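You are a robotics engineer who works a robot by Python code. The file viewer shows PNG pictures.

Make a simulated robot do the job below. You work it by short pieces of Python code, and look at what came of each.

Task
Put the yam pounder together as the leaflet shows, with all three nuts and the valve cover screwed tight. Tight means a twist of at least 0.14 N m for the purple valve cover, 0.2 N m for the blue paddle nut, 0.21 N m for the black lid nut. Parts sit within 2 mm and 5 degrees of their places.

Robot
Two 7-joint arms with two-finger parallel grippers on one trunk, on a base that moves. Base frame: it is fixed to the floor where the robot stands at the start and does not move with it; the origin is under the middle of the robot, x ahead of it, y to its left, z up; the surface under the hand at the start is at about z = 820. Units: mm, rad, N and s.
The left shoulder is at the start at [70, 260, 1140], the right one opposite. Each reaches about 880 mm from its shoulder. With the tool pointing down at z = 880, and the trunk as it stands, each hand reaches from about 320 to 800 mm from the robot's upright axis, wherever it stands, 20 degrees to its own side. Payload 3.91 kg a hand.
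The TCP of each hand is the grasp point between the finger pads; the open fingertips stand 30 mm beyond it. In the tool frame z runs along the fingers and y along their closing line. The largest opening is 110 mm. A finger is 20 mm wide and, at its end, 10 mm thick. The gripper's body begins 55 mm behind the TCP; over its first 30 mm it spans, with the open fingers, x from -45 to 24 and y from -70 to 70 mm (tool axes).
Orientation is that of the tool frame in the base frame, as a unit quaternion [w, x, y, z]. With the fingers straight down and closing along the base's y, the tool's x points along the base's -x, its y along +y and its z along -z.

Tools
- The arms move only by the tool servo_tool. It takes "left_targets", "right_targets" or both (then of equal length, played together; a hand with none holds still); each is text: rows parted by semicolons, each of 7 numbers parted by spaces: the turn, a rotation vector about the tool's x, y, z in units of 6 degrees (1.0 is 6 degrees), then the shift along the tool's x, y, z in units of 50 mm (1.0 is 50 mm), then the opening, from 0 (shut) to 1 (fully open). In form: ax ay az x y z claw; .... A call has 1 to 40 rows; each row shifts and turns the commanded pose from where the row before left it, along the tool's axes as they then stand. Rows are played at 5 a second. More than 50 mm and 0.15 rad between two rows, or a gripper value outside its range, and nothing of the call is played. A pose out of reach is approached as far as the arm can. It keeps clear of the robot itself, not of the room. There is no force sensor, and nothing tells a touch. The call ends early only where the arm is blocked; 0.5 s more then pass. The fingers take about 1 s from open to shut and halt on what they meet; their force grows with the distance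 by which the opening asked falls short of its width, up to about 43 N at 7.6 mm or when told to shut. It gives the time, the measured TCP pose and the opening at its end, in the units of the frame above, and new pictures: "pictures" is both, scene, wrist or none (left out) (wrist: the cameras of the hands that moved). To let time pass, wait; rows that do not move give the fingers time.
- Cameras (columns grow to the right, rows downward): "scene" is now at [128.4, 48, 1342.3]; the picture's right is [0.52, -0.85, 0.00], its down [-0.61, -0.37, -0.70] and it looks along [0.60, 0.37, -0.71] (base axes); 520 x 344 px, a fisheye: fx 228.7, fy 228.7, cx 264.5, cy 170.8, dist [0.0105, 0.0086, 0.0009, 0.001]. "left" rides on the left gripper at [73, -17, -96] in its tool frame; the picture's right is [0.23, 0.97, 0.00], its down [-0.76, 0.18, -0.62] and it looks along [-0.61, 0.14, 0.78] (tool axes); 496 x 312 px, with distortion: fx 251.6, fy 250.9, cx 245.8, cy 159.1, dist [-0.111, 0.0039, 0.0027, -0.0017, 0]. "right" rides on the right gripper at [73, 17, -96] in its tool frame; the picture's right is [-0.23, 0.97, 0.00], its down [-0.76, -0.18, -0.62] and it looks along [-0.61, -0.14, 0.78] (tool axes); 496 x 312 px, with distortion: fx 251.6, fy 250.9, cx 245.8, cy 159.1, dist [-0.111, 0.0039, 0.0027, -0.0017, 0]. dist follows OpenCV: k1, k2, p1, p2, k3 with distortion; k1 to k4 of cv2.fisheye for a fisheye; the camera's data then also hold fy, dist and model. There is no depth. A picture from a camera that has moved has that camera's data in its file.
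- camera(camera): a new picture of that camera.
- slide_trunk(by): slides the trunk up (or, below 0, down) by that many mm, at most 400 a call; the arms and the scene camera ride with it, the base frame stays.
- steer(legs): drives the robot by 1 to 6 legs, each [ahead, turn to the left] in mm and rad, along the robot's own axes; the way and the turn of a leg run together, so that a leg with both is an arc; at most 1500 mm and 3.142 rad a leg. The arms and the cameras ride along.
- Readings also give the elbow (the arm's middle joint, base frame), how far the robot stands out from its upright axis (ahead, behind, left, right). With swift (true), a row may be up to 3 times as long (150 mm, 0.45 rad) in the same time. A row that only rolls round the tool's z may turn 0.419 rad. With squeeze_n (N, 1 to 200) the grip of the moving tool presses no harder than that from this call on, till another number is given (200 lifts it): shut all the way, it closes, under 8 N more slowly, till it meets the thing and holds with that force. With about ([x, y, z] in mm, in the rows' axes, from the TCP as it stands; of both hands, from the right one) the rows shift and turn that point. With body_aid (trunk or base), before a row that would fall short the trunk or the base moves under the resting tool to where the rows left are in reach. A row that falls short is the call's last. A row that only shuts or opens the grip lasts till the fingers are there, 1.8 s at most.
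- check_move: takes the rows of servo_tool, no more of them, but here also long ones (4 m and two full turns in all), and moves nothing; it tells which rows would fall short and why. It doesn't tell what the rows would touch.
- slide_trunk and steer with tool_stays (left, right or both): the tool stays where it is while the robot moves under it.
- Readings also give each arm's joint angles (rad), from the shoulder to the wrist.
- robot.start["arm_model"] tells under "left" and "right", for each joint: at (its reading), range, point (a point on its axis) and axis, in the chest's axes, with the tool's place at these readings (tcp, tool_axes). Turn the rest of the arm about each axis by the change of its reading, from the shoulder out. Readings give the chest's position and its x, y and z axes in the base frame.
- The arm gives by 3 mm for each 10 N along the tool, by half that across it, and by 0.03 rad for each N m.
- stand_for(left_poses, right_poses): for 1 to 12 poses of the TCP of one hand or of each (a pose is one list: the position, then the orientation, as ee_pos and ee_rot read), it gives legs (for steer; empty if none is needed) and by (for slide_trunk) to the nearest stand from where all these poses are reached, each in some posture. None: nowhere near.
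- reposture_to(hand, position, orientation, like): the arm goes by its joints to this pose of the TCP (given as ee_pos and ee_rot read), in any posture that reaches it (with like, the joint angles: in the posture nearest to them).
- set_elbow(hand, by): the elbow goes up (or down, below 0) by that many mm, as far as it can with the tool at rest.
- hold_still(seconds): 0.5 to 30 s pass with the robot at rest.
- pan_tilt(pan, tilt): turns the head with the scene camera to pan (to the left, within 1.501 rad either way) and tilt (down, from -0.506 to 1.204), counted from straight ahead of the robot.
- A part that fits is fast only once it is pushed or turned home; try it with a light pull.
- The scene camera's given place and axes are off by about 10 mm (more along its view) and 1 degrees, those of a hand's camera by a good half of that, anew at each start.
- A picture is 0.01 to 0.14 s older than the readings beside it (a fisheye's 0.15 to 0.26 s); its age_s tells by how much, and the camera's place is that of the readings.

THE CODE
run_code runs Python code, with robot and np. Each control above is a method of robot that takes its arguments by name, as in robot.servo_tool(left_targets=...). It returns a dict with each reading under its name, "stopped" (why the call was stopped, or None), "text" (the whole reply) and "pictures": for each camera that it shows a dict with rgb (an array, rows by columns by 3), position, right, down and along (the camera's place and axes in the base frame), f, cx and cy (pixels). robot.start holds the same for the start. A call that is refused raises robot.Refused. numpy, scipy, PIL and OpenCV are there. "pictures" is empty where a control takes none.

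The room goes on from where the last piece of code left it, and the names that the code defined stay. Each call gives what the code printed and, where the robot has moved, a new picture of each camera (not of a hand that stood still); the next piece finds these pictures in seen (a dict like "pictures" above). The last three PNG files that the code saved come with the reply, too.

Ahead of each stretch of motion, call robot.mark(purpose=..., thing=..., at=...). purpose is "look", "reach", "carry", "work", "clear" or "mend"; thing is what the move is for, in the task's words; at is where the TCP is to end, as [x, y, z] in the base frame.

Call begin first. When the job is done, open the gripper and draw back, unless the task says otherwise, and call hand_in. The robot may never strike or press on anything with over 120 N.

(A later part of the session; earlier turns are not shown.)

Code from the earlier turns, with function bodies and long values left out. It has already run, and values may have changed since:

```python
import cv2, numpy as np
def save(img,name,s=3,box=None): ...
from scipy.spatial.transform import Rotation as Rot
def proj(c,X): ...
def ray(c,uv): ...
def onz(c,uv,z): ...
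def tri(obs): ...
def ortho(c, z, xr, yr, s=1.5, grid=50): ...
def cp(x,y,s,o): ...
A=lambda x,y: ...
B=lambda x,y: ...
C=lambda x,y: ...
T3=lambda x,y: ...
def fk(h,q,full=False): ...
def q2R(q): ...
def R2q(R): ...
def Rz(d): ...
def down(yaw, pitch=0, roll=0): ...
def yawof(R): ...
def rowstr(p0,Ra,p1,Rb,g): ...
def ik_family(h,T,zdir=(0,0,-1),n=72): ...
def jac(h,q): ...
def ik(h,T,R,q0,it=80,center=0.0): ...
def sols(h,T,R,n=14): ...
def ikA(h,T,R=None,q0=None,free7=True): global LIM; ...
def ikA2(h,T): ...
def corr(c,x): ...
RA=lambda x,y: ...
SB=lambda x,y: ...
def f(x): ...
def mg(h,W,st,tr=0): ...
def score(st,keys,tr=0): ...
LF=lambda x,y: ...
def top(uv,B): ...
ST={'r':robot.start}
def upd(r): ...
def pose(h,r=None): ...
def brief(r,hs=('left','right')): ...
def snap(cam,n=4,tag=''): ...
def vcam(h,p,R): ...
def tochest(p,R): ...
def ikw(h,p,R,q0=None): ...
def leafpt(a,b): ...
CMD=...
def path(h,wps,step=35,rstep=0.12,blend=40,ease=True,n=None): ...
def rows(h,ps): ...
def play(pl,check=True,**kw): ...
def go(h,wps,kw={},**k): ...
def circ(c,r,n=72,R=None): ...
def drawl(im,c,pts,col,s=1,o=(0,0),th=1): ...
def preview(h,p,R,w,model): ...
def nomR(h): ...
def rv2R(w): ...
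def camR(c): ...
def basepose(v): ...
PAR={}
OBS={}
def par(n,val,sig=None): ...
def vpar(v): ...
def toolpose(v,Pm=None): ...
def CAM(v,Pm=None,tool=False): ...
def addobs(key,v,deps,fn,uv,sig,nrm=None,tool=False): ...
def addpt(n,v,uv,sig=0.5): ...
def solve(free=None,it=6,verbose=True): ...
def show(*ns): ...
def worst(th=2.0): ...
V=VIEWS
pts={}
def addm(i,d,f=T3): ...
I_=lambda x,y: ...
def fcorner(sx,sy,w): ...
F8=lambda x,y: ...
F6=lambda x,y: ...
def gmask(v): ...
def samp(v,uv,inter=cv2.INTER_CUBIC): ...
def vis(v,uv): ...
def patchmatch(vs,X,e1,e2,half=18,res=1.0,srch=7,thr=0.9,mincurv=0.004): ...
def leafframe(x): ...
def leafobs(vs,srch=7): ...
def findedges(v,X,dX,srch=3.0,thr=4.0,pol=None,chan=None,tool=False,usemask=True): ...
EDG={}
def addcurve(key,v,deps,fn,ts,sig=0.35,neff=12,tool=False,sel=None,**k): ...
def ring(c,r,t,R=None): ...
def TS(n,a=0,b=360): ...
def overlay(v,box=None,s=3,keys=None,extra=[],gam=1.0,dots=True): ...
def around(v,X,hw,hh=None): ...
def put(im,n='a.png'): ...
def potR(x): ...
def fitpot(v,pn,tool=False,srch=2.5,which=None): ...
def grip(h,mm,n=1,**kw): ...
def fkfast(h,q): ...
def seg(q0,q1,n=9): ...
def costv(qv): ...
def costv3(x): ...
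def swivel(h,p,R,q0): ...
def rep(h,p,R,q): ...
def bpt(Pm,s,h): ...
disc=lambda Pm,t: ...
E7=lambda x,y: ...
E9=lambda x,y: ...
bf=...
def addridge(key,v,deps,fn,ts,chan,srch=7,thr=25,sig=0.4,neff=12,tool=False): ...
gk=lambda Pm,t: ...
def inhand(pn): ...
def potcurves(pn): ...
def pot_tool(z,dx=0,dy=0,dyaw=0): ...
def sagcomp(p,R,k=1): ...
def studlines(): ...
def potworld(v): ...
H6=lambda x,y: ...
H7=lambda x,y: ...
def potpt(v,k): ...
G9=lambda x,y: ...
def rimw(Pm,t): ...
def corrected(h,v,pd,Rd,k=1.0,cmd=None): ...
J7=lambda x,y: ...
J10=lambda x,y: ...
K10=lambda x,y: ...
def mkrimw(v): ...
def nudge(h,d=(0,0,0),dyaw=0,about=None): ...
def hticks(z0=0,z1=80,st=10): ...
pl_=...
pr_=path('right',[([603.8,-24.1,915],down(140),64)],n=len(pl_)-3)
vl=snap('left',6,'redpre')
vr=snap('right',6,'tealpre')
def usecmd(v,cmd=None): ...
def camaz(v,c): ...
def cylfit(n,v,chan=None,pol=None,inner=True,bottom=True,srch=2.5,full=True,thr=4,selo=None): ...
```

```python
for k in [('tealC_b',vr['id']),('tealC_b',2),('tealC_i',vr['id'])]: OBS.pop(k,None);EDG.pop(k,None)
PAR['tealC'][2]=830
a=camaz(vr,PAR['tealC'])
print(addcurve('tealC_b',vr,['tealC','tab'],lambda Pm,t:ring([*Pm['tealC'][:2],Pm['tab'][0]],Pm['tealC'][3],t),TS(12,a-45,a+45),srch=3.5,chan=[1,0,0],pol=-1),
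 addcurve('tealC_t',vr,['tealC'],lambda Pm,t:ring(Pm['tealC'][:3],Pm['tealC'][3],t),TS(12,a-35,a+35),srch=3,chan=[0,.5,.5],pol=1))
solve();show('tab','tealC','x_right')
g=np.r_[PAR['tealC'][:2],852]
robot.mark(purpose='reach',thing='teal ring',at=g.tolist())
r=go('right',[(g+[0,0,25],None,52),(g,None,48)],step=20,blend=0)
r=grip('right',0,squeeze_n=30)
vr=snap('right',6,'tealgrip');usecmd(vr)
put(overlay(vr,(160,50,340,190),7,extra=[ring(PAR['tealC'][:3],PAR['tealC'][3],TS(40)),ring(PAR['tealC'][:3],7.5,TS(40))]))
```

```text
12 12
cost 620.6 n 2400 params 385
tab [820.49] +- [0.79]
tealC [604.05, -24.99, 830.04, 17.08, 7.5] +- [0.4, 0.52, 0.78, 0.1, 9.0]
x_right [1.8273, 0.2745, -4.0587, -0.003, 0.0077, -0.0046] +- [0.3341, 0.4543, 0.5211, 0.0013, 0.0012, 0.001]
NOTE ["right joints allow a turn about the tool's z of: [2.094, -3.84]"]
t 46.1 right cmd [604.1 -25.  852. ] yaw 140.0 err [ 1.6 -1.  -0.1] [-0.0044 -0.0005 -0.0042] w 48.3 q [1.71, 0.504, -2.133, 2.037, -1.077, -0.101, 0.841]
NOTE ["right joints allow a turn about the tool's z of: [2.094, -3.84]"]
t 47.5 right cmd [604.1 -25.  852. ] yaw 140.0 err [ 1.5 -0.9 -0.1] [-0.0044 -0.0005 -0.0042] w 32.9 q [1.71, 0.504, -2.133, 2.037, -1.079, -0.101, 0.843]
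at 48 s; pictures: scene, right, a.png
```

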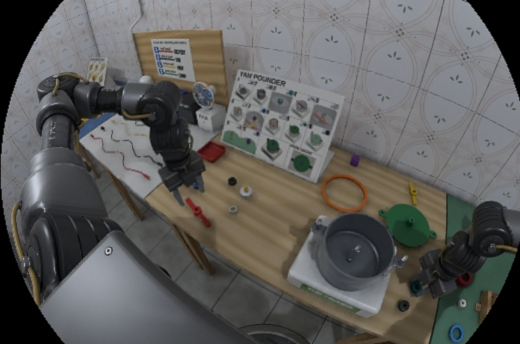

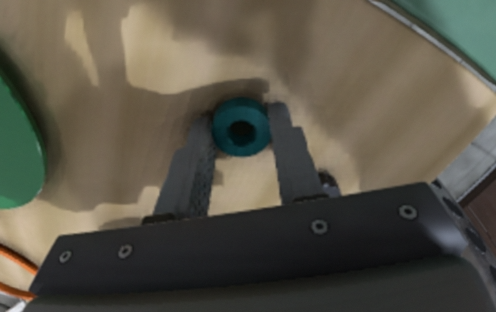

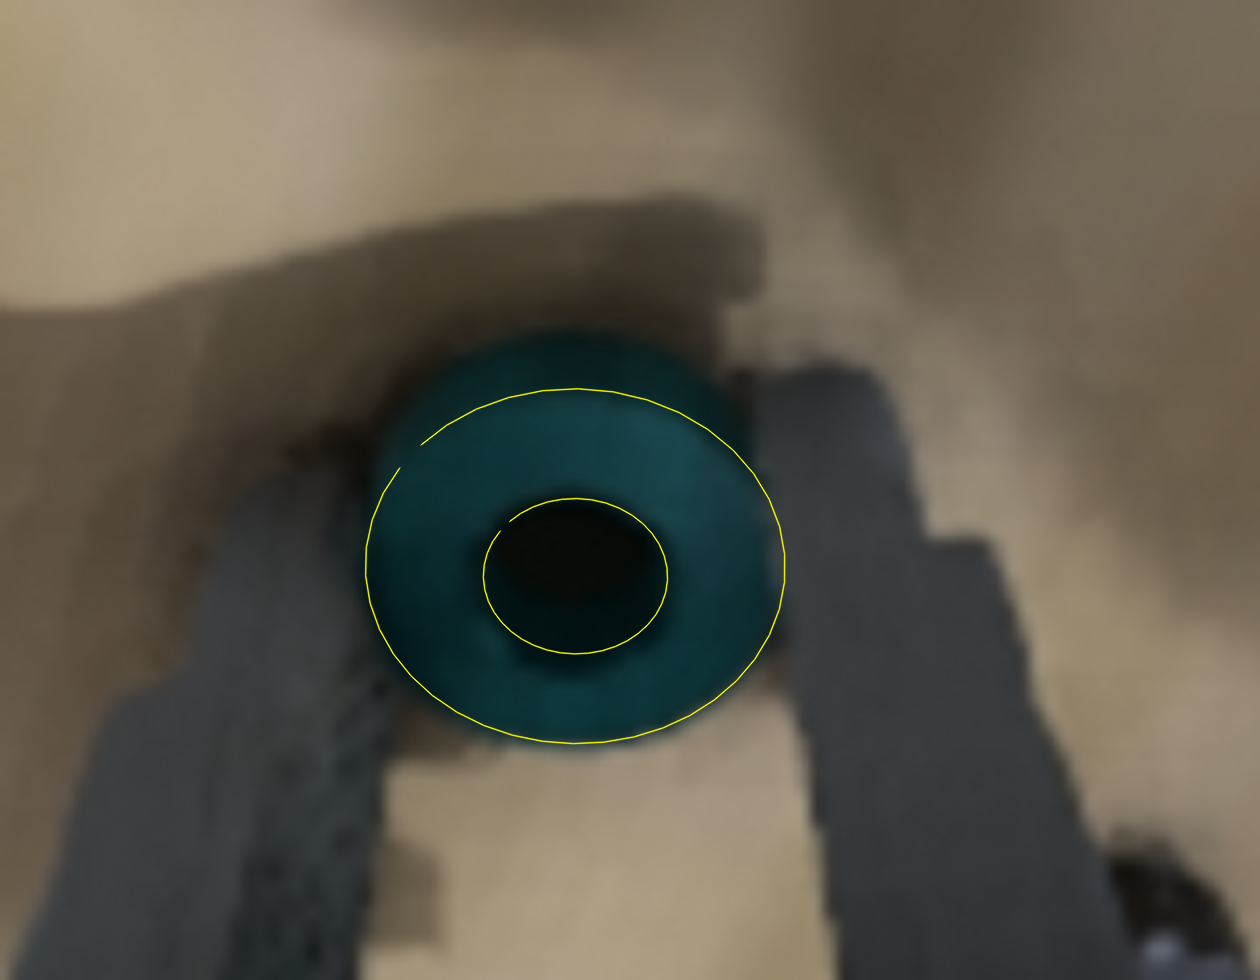

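```python
bx,by=PAR['base'][:2]
robot.mark(purpose='carry',thing='teal ring',at=[bx,by,934.5])
r=go('right',[([598,-18,1070],down(150)),([bx,by,1070],down(192)),([bx,by,1018],down(195))],step=40,blend=50)
vr=snap('right',6,'tealhover');usecmd(vr);vs=snap('scene',6,'tealhover')
cvp=potcurves('pot1')
put(overlay(vr,None,3,extra=studlines()+[cvp['rimin'](PAR,TS(60))]),'a.png')
put(overlay(vr,(170,50,320,180),8,extra=studlines(),gam=0.8),'b.png')
```

```text
NOTE ["right joints allow a turn about the tool's z of: [2.618, -3.491]"]
t 50.9 right cmd [ 504.9  181.5 1018. ] yaw -165.0 err [-1.2 -0.3  0.2] [ 0.0003 -0.002   0.0011] w 32.9 q [2.068, -0.028, -1.857, 1.99, -1.096, 0.335, 0.433]
at 51 s; pictures: scene, right, a.png, b.png
```

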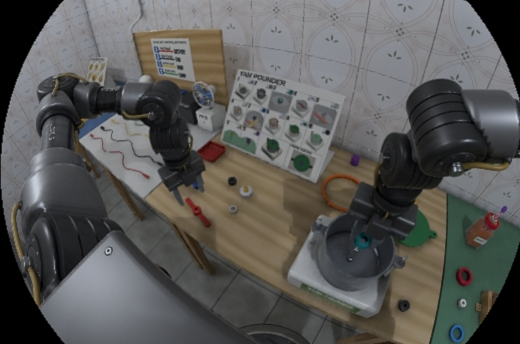

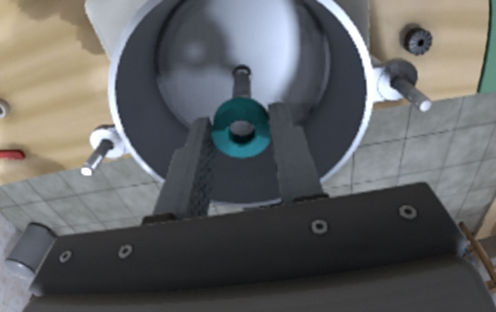

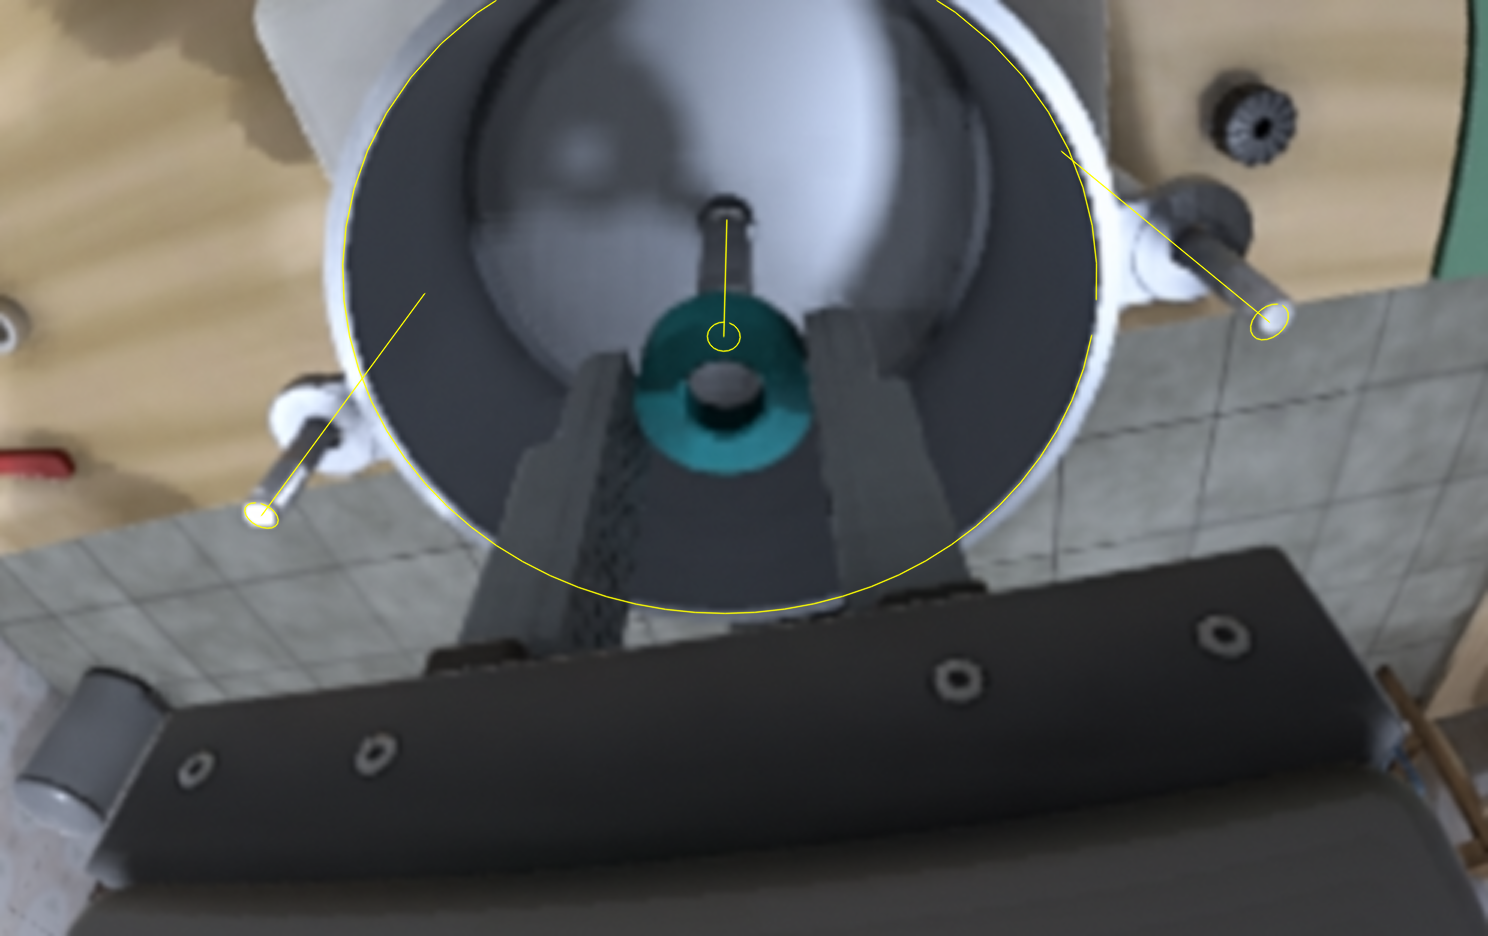

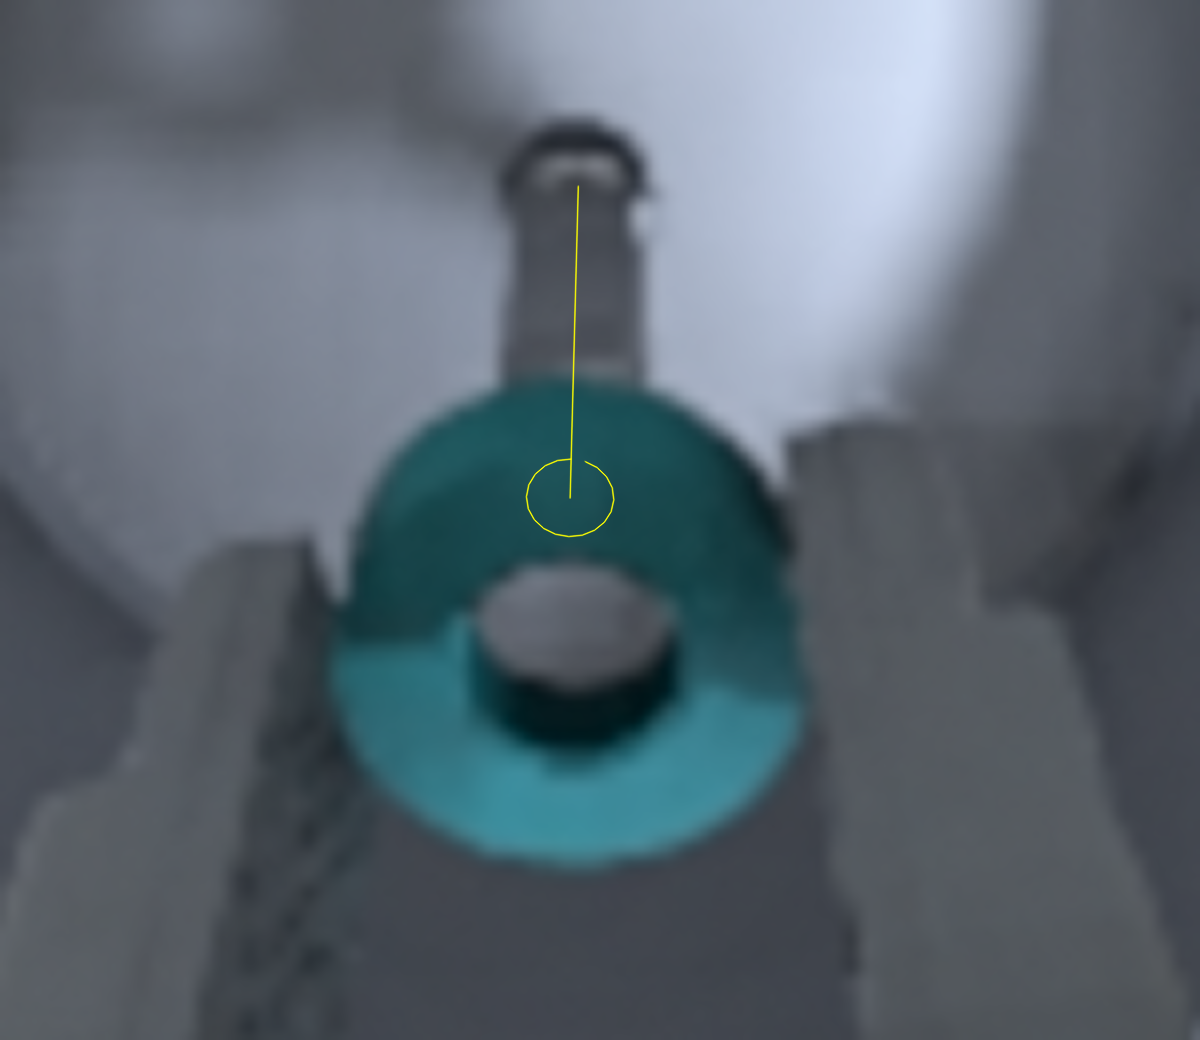

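```python
par('key',[4,5.7,14,57],[1,1,1,1])
def keyfit(v,h0=22,h1=50,srch=2.5,n=8,thr=5):
    c=CAM(v);b=PAR['base'];cs=[(sx,sy) for sx in(-1,1) for sy in(-1,1)]
    def corner(Pm,s): return bpt(Pm,0,0)+Rz(Pm['base'][3])@[s[0]*Pm['key'][0],s[1]*Pm['key'][1],0]
    d0=bpt(PAR,0,0)-c['position'];an=[np.cross(d0,corner(PAR,s)-c['position'])[2] for s in cs];o=[]
    for j,s in enumerate((cs[int(np.argmin(an))],cs[int(np.argmax(an))])):
        o.append(addcurve('key%d'%j,v,['base','key'],lambda Pm,t,s=s:corner(Pm,s)+t[:,None]*[0,0,1],np.linspace(h0,h1,n),srch=srch,thr=thr,neff=3,sig=0.3))
    return o
def rimfit(v,srch=2.5,sel=None): return addcurve('pot1rimin',v,['pot1','potd'],potcurves('pot1')['rimin'],TS(90),pol=-1,thr=7,srch=srch,sel=sel,neff=12)
def tip(v,n,uv,sig=0.5): addobs(n,v,['base','based'],bf[n],uv,sig)
def toolring(n,r,z): return lambda Pm,t:ring([Pm[n][0],Pm[n][1],0],Pm[n][r],-t)+[0,0,z(Pm[n])]
# in-hand cylinder: x,y,ztop (tool), Rout, Rin, height
def handfit(n,v,chan=None,pol=None,srch=2.5,top=(120,240),bot=(-45,45),inner=(-50,50),ichan=None,ipol=None,thr=4):
    o=[];a=-13 if v['cam']=='right' else 13
    kw=dict(tool=True,usemask=False,srch=srch,thr=thr)
    if top: o.append(addcurve(n+'_t',v,[n],toolring(n,3,lambda x:x[2]),TS(14,a+top[0],a+top[1]),chan=chan,pol=pol,**kw))
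    if bot: o.append(addcurve(n+'_b',v,[n],toolring(n,3,lambda x:x[2]+x[5]),TS(12,a+bot[0],a+bot[1]),chan=chan,pol=pol,**kw))
    if inner: o.append(addcurve(n+'_i',v,[n],toolring(n,4,lambda x:x[2]),TS(14,a+inner[0],a+inner[1]),chan=ichan,pol=ipol,**kw))
    return o
def handpt(n,v,dz=0):
    p,R=toolpose(v);x=PAR[n];return p+R@[x[0],x[1],x[2]+dz]
tip(vr,'stLT',T3(262,515));tip(vr,'stRT',T3(1274,318));addpt('blackR',vr,T3(1263,128),0.4)
par('tealH',[0,0,22,17.05,8.2,10],[3,1,0.8,0.2,1,0.7])
for it in range(2):
    print(rimfit(vr),keyfit(vr,22,42),handfit('tealH',vr,chan=[-1,.5,.5],pol=1,srch=3.5 if it==0 else 2,ichan=[-1,.5,.5],ipol=-1,inner=(-70,70),bot=(-55,55)))
    solve()
worst(1.8);show('x_right','base','based','key','tealH','blackR',vpar(vr))
print('ring - shaft',np.round(handpt('tealH',vr,10)-bpt(PAR,0,0),2))
put(overlay(vr,(170,50,320,180),8,extra=studlines(),gam=0.8),'b.png')
```

```text
45 [8, 8] [14, 12, 14]
cost 738.0 n 2507 params 401
47 [8, 8] [14, 11, 13]
cost 721.5 n 2507 params 401
  bad ('stLF', 15) [-1.8  0.2]
  bad ('redc', 27) [-0.8 -0.1]
  bad ('tealH_b', 31) [-2.  -1.  -0.5  0.5  0.8  1.   0.5 -0.1]
  bad ('tealH_i', 31) [-1.3 -0.9 -0.3  0.3  0.5  0.4  0.8  0.4]
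x_right [1.8601, 0.3648, -3.7126, -0.0019, 0.0071, -0.0042] +- [0.3103, 0.4204, 0.4753, 0.0012, 0.0011, 0.0009]
base [504.95, 181.5, 900.04, 15.51] +- [0.21, 0.21, 0.51, 0.09]
based [71.42, 97.73, 3.3, 105.76, 72.94, 7.0, 4.0] +- [0.08, 0.16, 2.0, 0.31, 0.33, 2.0, 2.0]
key [4.26, 5.68, 14.0, 57.0] +- [0.89, 0.26, 1.0, 1.0]
tealH [-0.79, -0.24, 21.46, 17.24, 8.75, 10.1] +- [0.57, 0.26, 0.7, 0.14, 0.14, 0.52]
blackR [533.33, -16.24, 838.07] +- [0.54, 0.85, 1.3]
v31 [-0.3657, 0.3058, 0.0631, 0.0, 0.0001, -0.0005] +- [0.3, 0.27, 0.33, 0.0, 0.0, 0.0]
ring - shaft [-1.790e+00  7.000e-02  8.647e+01]
at 51 s; pictures: b.png
```

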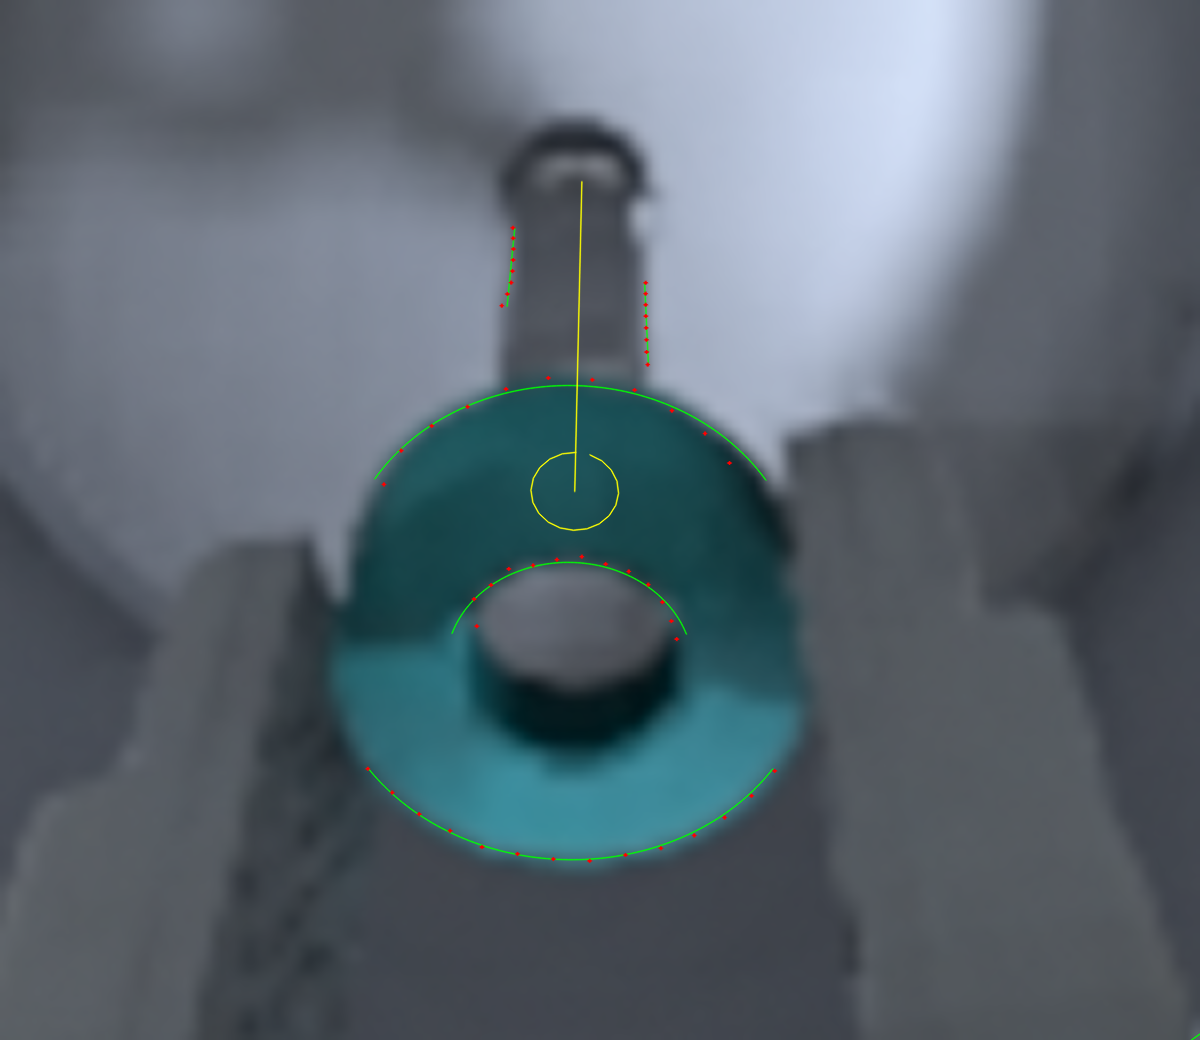

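```python
for k in ('tealH_b','tealH_i'): OBS.pop((k,vr['id']))
pp,RR=nudge('right',[1.5,0.0,0])
r=go('right',[(pp+[0,0,-8],RR),(np.r_[pp[:2],993],RR)],step=8,blend=0,n=4)
vr=snap('right',6,'teal2');usecmd(vr)
put(overlay(vr,(195,85,290,170),12,extra=studlines(),gam=0.8),'b.png')
```

```text
NOTE ["right joints allow a turn about the tool's z of: [2.618, -3.491]"]
t 52.1 right cmd [506.4 181.5 993. ] yaw -165.0 err [-0.1 -0.3 -0.1] [-0.0017 -0.0022  0.0011] w 32.9 q [2.026, -0.045, -1.904, 1.981, -1.07, 0.281, 0.429]
at 52 s; pictures: scene, right, b.png
```

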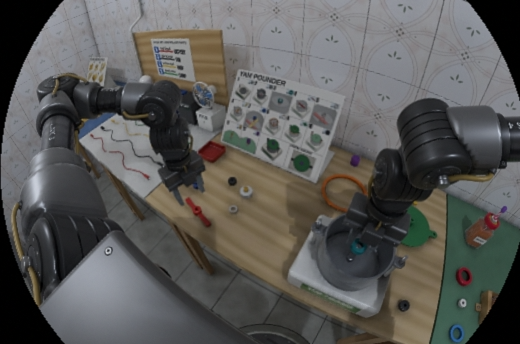

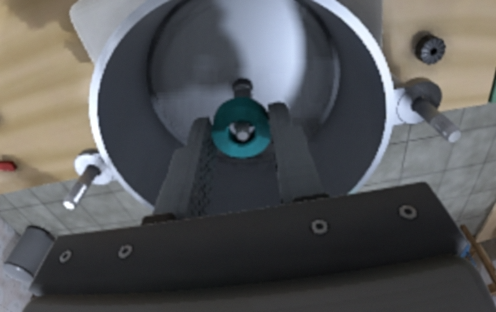

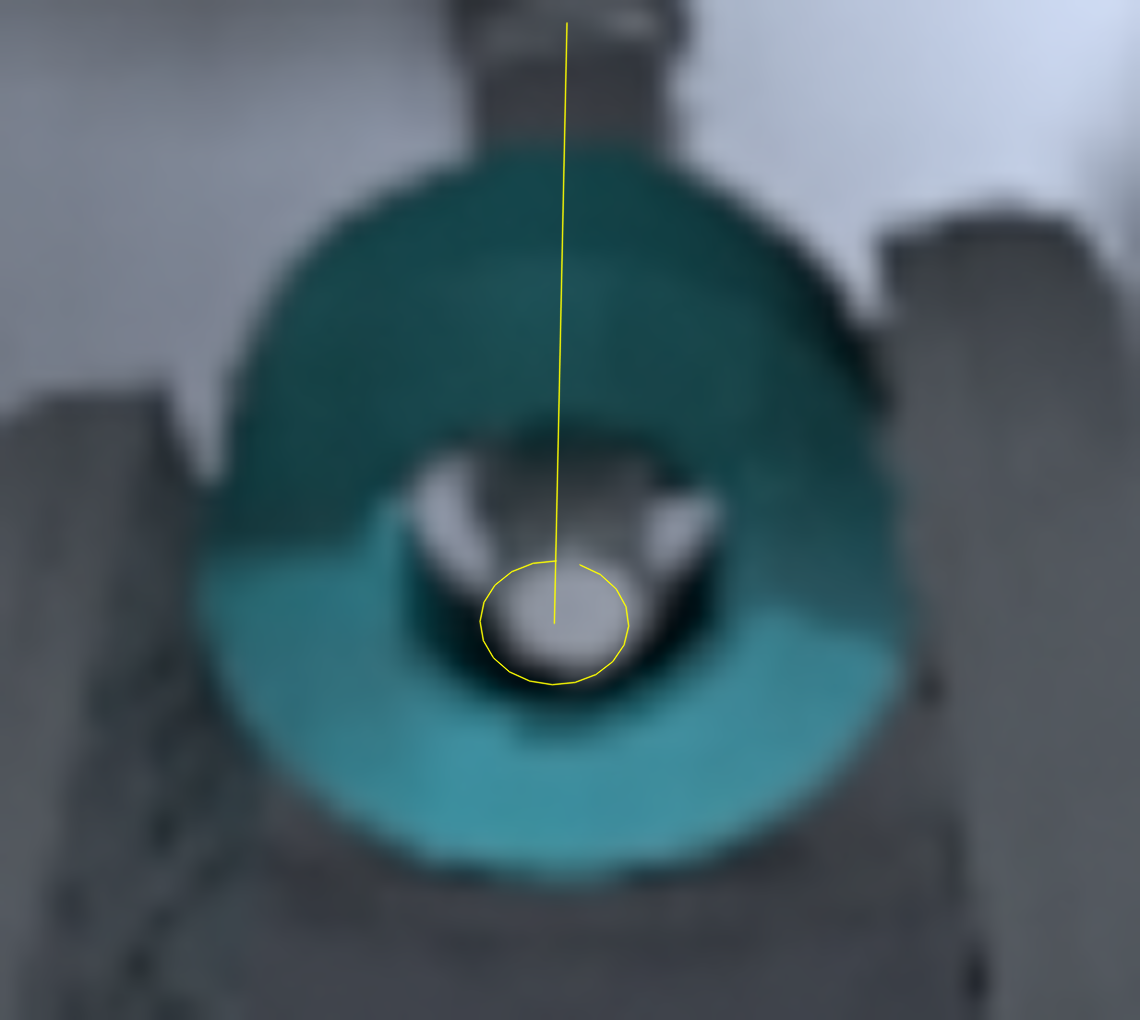

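```python
N12=lambda x,y:cp(x,y,12,(195,85))
tip(vr,'shT',N12(568,615),0.3)
for n,u in (('stLT',(69,205.5)),('stRT',(454,136.5))): pass
vh=V[31]
for it in range(2):
    print(rimfit(vr),handfit('tealH',vh,chan=[.3,.6,.1],pol=None,srch=2,top=None,bot=(-55,55),inner=(-50,50),ichan=[.3,.6,.1]),
      addcurve('tealH_if',vr,['tealH'],toolring('tealH',4,lambda x:x[2]),TS(12,-13+110,-13+250),tool=True,usemask=False,srch=2.5,chan=[0,.5,.5],pol=-1),
      addcurve('tealH_t',vr,['tealH'],toolring('tealH',3,lambda x:x[2]),TS(12,-13+125,-13+235),tool=True,usemask=False,srch=2.5,chan=[0,.5,.5],pol=1))
    solve()
worst(1.8);show('x_right','base','based','tealH',vpar(vr))
print('ring - shaft',np.round(handpt('tealH',vr,10)-bpt(PAR,0,0),2))
put(np.hstack([overlay(vr,(195,85,290,170),8,extra=studlines(),gam=0.8),overlay(vh,(195,85,290,170),8,extra=studlines(),gam=0.8)]),'b.png')
put(overlay(vr,None,3,extra=studlines()),'a.png')
```

```text
46 [12, 14] 12 12
cost 732.8 n 2581 params 407
47 [12, 14] 12 12
cost 703.3 n 2582 params 407
  bad ('stLF', 15) [-1.8  0.3]
  bad ('redc', 27) [-0.8 -0.1]
x_right [1.749, 0.3504, -3.5259, -0.0015, 0.0072, -0.0041] +- [0.296, 0.4083, 0.4619, 0.0012, 0.0011, 0.0009]
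base [504.99, 181.46, 899.84, 15.53] +- [0.2, 0.2, 0.5, 0.08]
based [71.4, 97.68, 3.3, 105.71, 73.01, 7.0, 4.0] +- [0.08, 0.16, 2.0, 0.31, 0.31, 2.0, 2.0]
tealH [0.1, 0.1, 20.92, 17.57, 7.86, 8.71] +- [0.54, 0.24, 0.7, 0.12, 0.07, 0.3]
v33 [-0.1965, 0.6429, 0.3695, 0.0001, -0.0001, -0.0] +- [0.28, 0.24, 0.31, 0.0, 0.0, 0.0]
ring - shaft [ 1.76  0.63 62.24]
at 52 s; pictures: b.png, a.png
```

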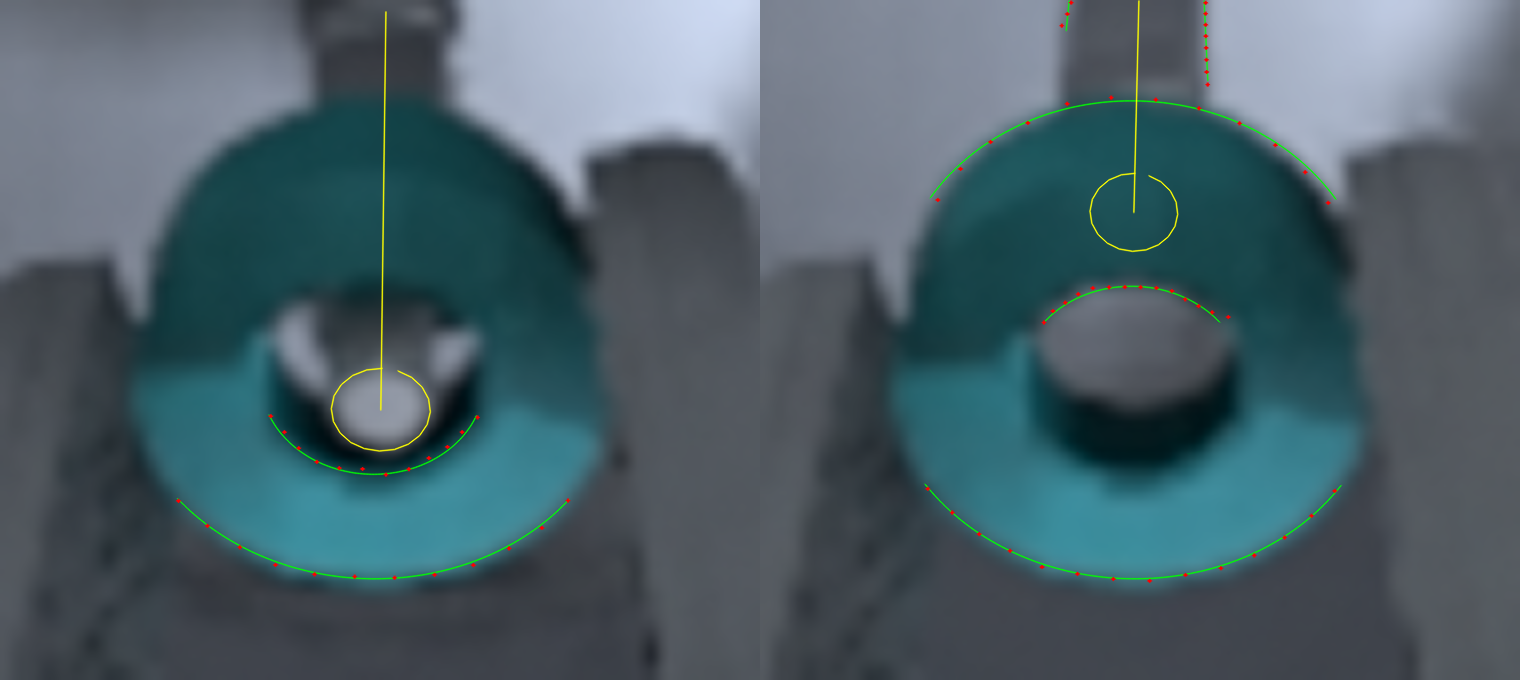

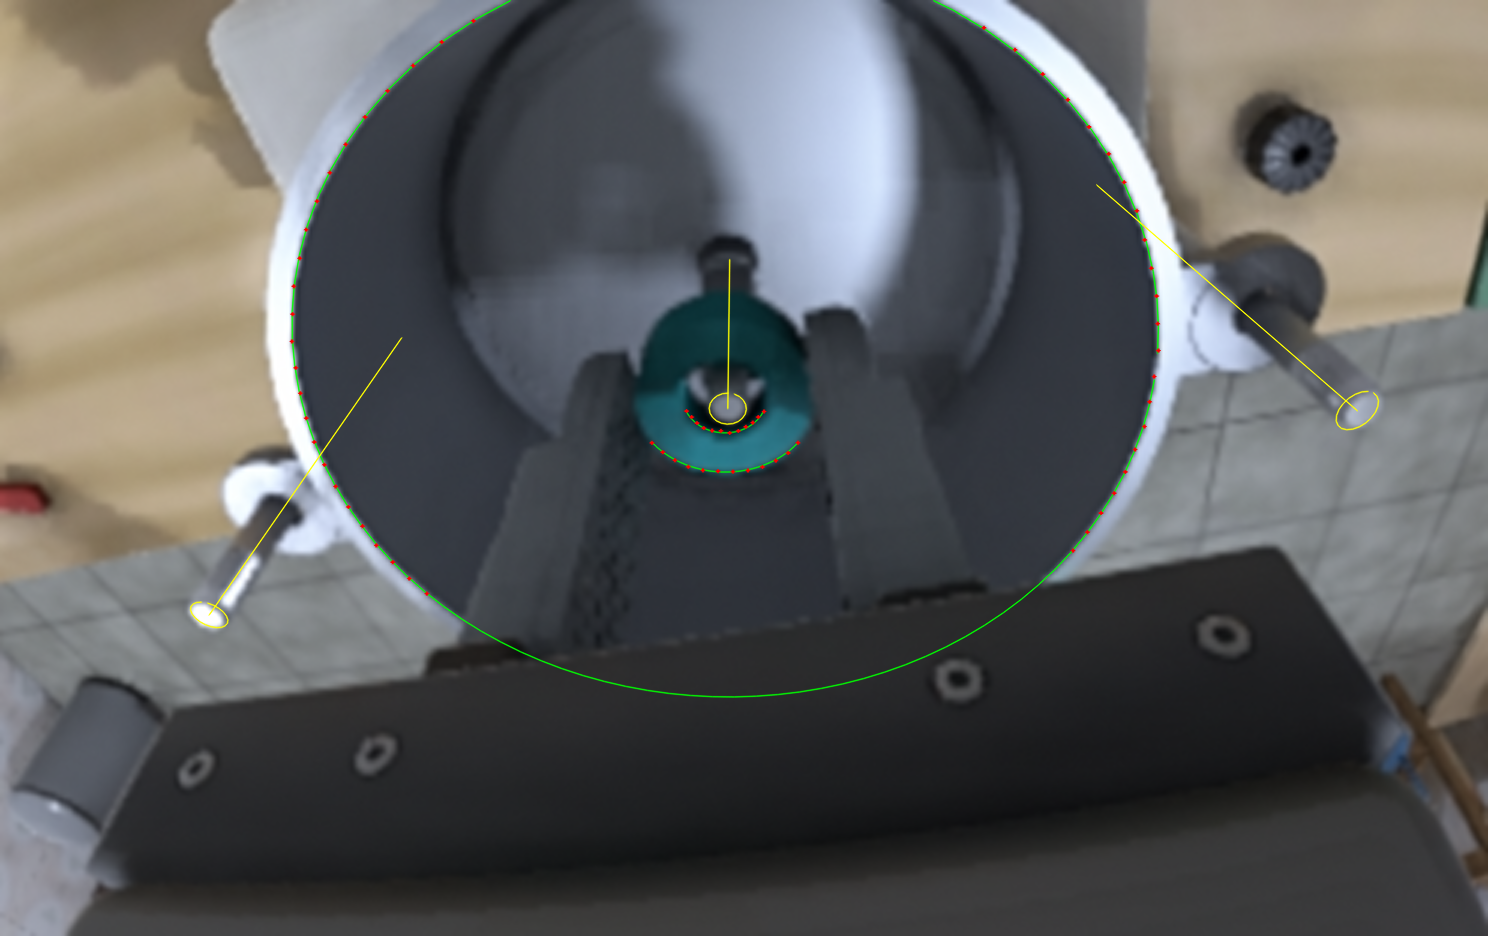

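```python
def zerr(h): return ST['r'][h+'_ee_pos'][2]-CMD[h][0][2]
pp,RR=nudge('right',[-1.3,-0.5,0])
r=go('right',[(pp+[0,0,-1],RR),(np.r_[pp[:2],983],RR)],step=3,blend=0,n=4,ease=False)
v1=snap('right',3,'teal3');usecmd(v1)
ims=[overlay(v1,(195,85,290,190),7,gam=0.8)]
if zerr('right')<2:
    r=go('right',[(np.r_[pp[:2],950],RR),(np.r_[pp[:2],941],RR)],step=7,blend=0)
    v2=snap('right',3,'teal4');usecmd(v2);ims.append(overlay(v2,(195,85,290,190),7,gam=0.8))
put(np.hstack(ims),'b.png')
```

```text
NOTE ["right joints allow a turn about the tool's z of: [2.618, -3.491]"]
t 53.1 right cmd [505.1 181.  983. ] yaw -165.0 err [-0.8 -0.3  0.9] [ 0.0003 -0.002  -0.0012] w 32.9 q [2.007, -0.049, -1.915, 1.988, -1.068, 0.257, 0.435]
NOTE ["right joints allow a turn about the tool's z of: [2.618, -3.491]"]
t 54.9 right cmd [505.1 181.  941. ] yaw -165.0 err [0.  0.8 4.9] [ 0.001  -0.0079 -0.0012] w 32.9 q [1.927, -0.072, -1.963, 1.974, -1.056, 0.164, 0.428]
at 55 s; pictures: scene, right, b.png
```

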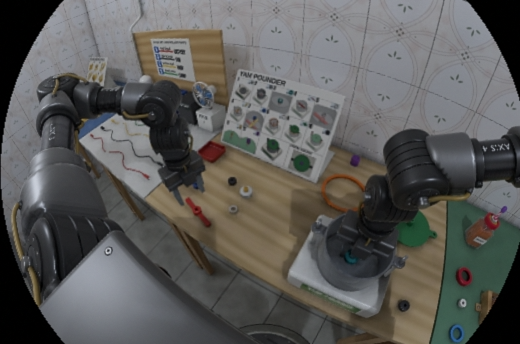

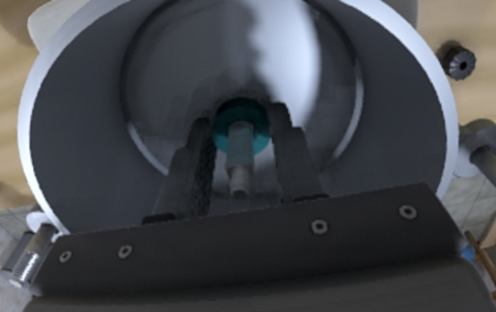

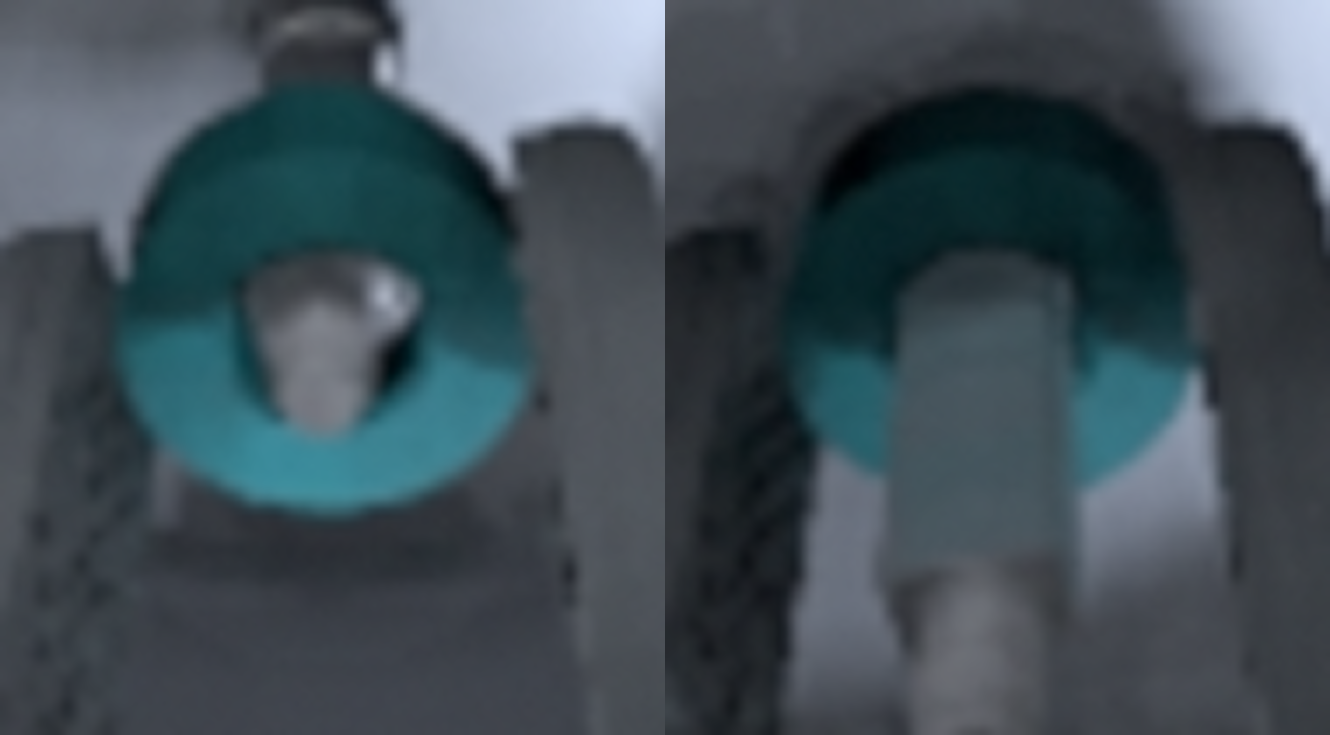

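```python
N7=lambda x,y:cp(x,y,7,(195,85))
v2['bp']=None;del v2['bp'];basepose(v2)
tip(v1,'shT',N7(320,400),0.5)
for it in range(2):
    print(rimfit(v1),rimfit(v2),keyfit(v2,36,55,thr=3));solve()
worst(1.8);show('base','key','tealH',vpar(v1),vpar(v2))
for v in (vr,v1,v2):
    d=handpt('tealH',v,10)-bpt(PAR,0,0);print('ring - shaft',np.round(d,2),'tool',np.round(toolpose(v)[1].T@[d[0],d[1],0],2),toolpose(v)[0]-v['cmd'][0])
def hring(n,v,r,dz=0):
    p,R=toolpose(v);x=PAR[n];return p+(ring([x[0],x[1],x[2]+dz],r,TS(40)))@R.T
put(np.hstack([overlay(v,(195,85,290,205),8,gam=0.7,extra=studlines()+[hring('tealH',v,7.86),ring(bpt(PAR,0,14),7,TS(40))]) for v in (v1,v2)]),'b.png')
```

```text
45 28 [8, 8]
cost 734.0 n 2673 params 419
44 32 [8, 8]
cost 731.3 n 2676 params 419
  bad ('stLF', 15) [-1.8  0.2]
  bad ('redc', 27) [-0.8 -0.1]
base [505.08, 181.46, 899.82, 15.53] +- [0.19, 0.19, 0.5, 0.08]
key [4.19, 5.86, 14.0, 57.0] +- [0.79, 0.22, 1.0, 1.0]
tealH [-0.04, 0.02, 20.9, 17.58, 7.86, 8.72] +- [0.53, 0.23, 0.7, 0.12, 0.07, 0.3]
v34 [-0.4629, 0.1212, 0.1708, -0.0003, -0.0001, 0.0] +- [0.22, 0.2, 0.24, 0.0, 0.0, 0.0]
v35 [-0.4275, 0.0781, 0.2436, 0.0004, 0.0001, -0.0001] +- [0.23, 0.2, 0.24, 0.0, 0.0, 0.0]
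ring - shaft [ 1.67  0.62 62.1 ] tool [ 1.78 -0.16  0.  ] [ 0.3601243   0.6416354  -0.17488033]
ring - shaft [-0.14 -0.41 52.94] tool [-0.24  0.36 -0.  ] [-0.12983718  0.06964184  0.65857653]
ring - shaft [-0.26 -0.21 14.69] tool [-0.3   0.14 -0.  ] [-0.46961527  0.22282474  4.40877148]
at 55 s; pictures: b.png
```

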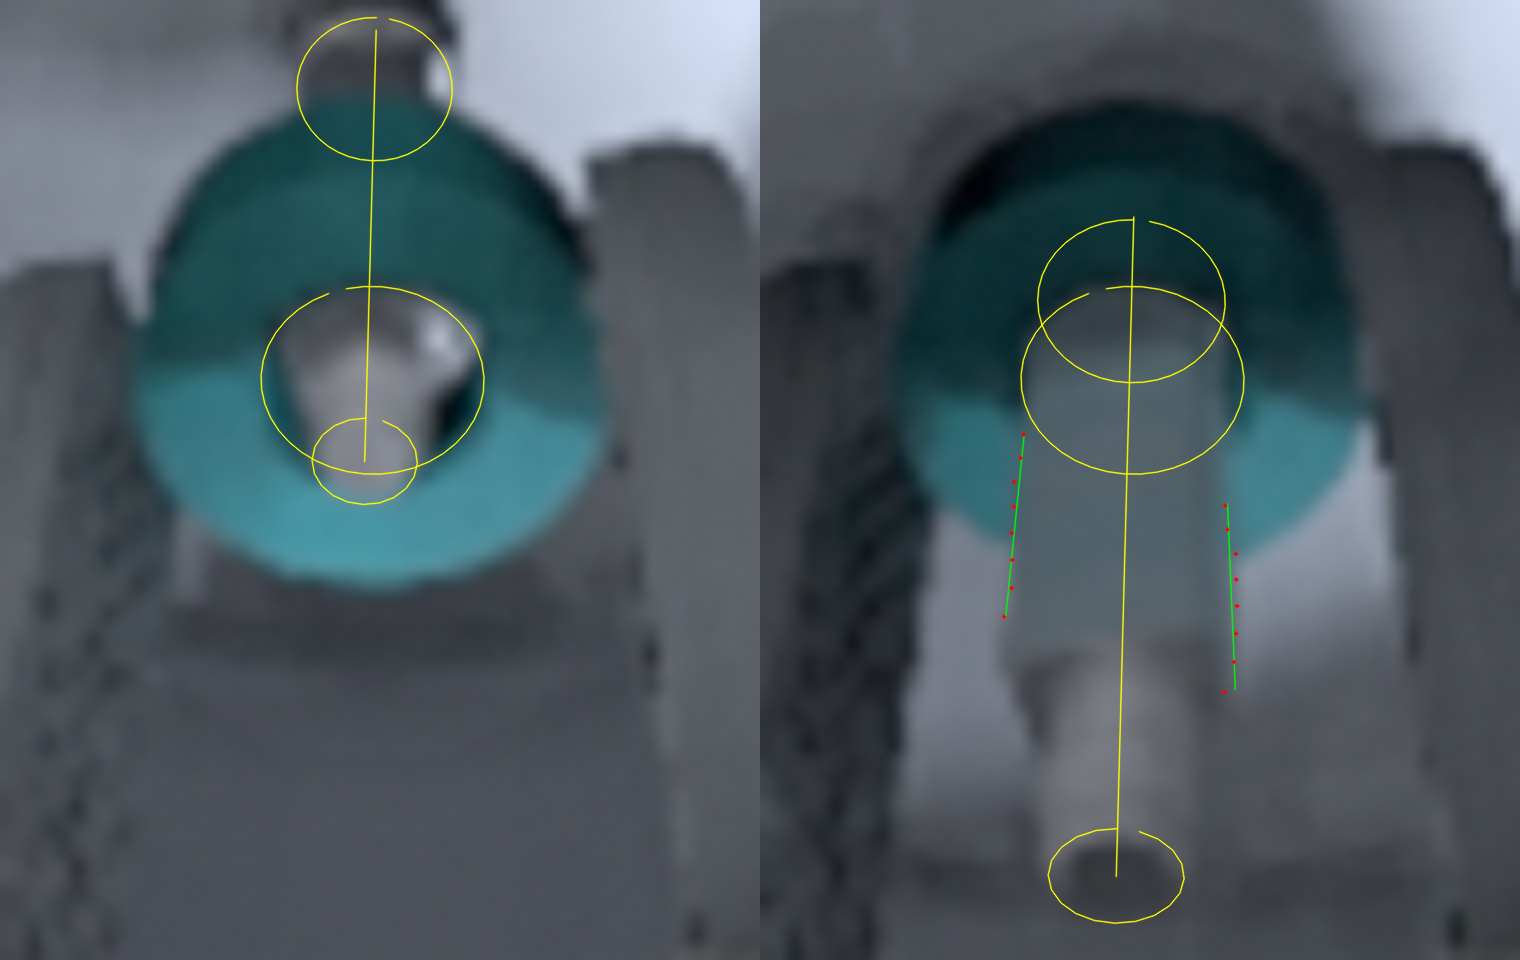

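```python
def tnudge(h,dx=0,dy=0,dz=0):
    p,R=CMD[h];return p+R@[dx,dy,0]+[0,0,dz],R
robot.mark(purpose='work',thing='teal ring',at=[505.5,181.5,934.5])
pp,RR=tnudge('right',0.8,-0.3)
p0=CMD['right'][0]
r=play({'right':[(np.r_[p0[:2],945.5],RR,0),(np.r_[pp[:2],946.5],RR,0),(np.r_[pp[:2],945],RR,0),(np.r_[pp[:2],943.5],RR,0),(np.r_[pp[:2],942],RR,0)]})
v2=snap('right',3,'teal5');print(basepose(v2)[0]-CMD['right'][0])
put(overlay(v2,(195,85,290,205),8,gam=0.7),'b.png')
```

```text
NOTE ["right joints allow a turn about the tool's z of: [2.618, -3.491]"]
t 56.2 right cmd [505.8 181.5 942. ] yaw -165.0 err [ 0.6  0.3 -0.8] [-0.002  -0.0003 -0.0012] w 32.9 q [1.918, -0.072, -1.967, 1.965, -1.056, 0.166, 0.419]
[ 0.53414728  0.61550098 -0.34038756]
at 56 s; pictures: scene, right, b.png
```

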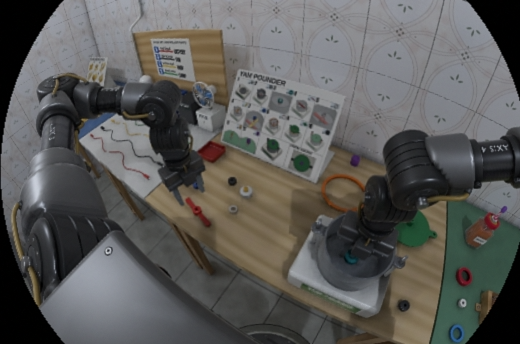

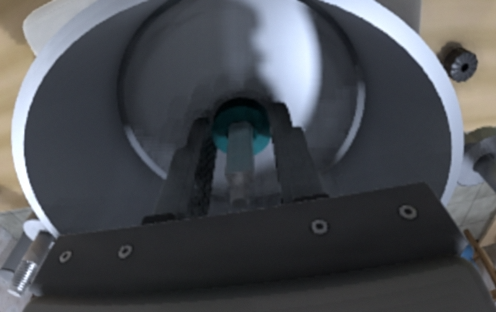

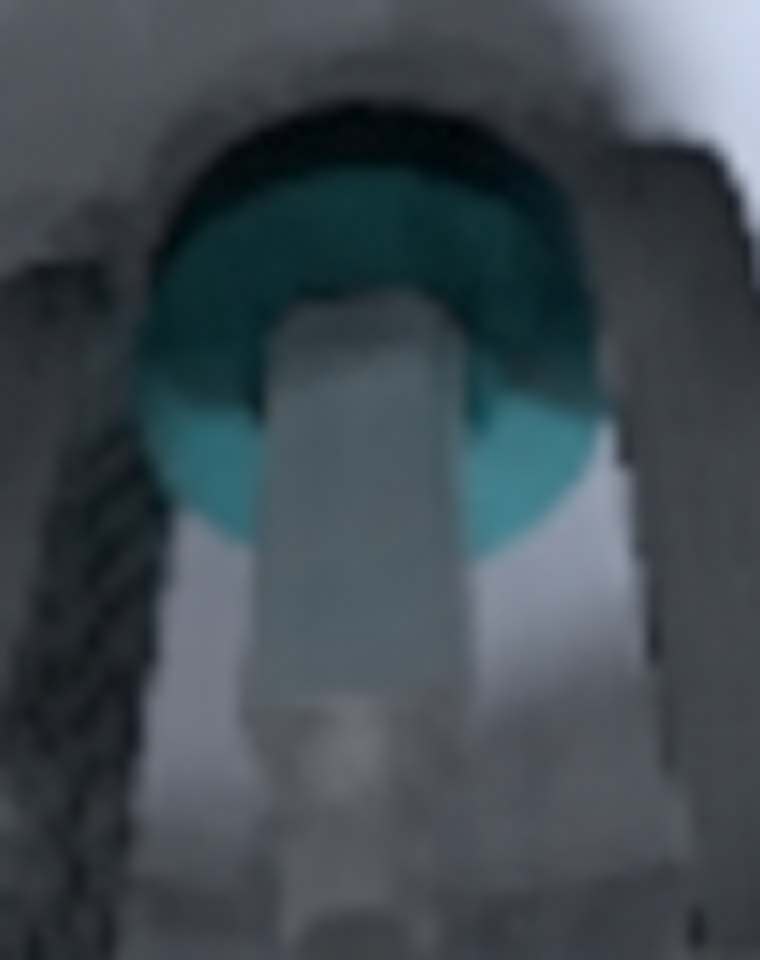

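```python
p0,RR=CMD['right']
r=go('right',[(np.r_[p0[:2],931.5],RR)],n=5)
v2=snap('right',4,'teal6');print(basepose(v2)[0]-CMD['right'][0])
print(rimfit(v2,srch=3));solve();print(toolpose(v2)[0],handpt('tealH',v2,0)-bpt(PAR,0,0))
put(overlay(v2,(195,85,290,205),8,gam=0.7),'b.png')
```

```text
NOTE ["right joints allow a turn about the tool's z of: [2.618, -3.491]"]
t 57.4 right cmd [505.8 181.5 931.5] yaw -165.0 err [-0.3  0.1  4.4] [-0.0017 -0.0022 -0.0012] w 32.9 q [1.904, -0.075, -1.976, 1.958, -1.054, 0.152, 0.415]
[ 0.0641836  -0.06384011  3.90937117]
32
cost 734.3 n 2708 params 425
[505.78281446 181.95094871 935.67192837] [ 0.71385242  0.51793591 14.96173102]
at 57 s; pictures: scene, right, b.png
```

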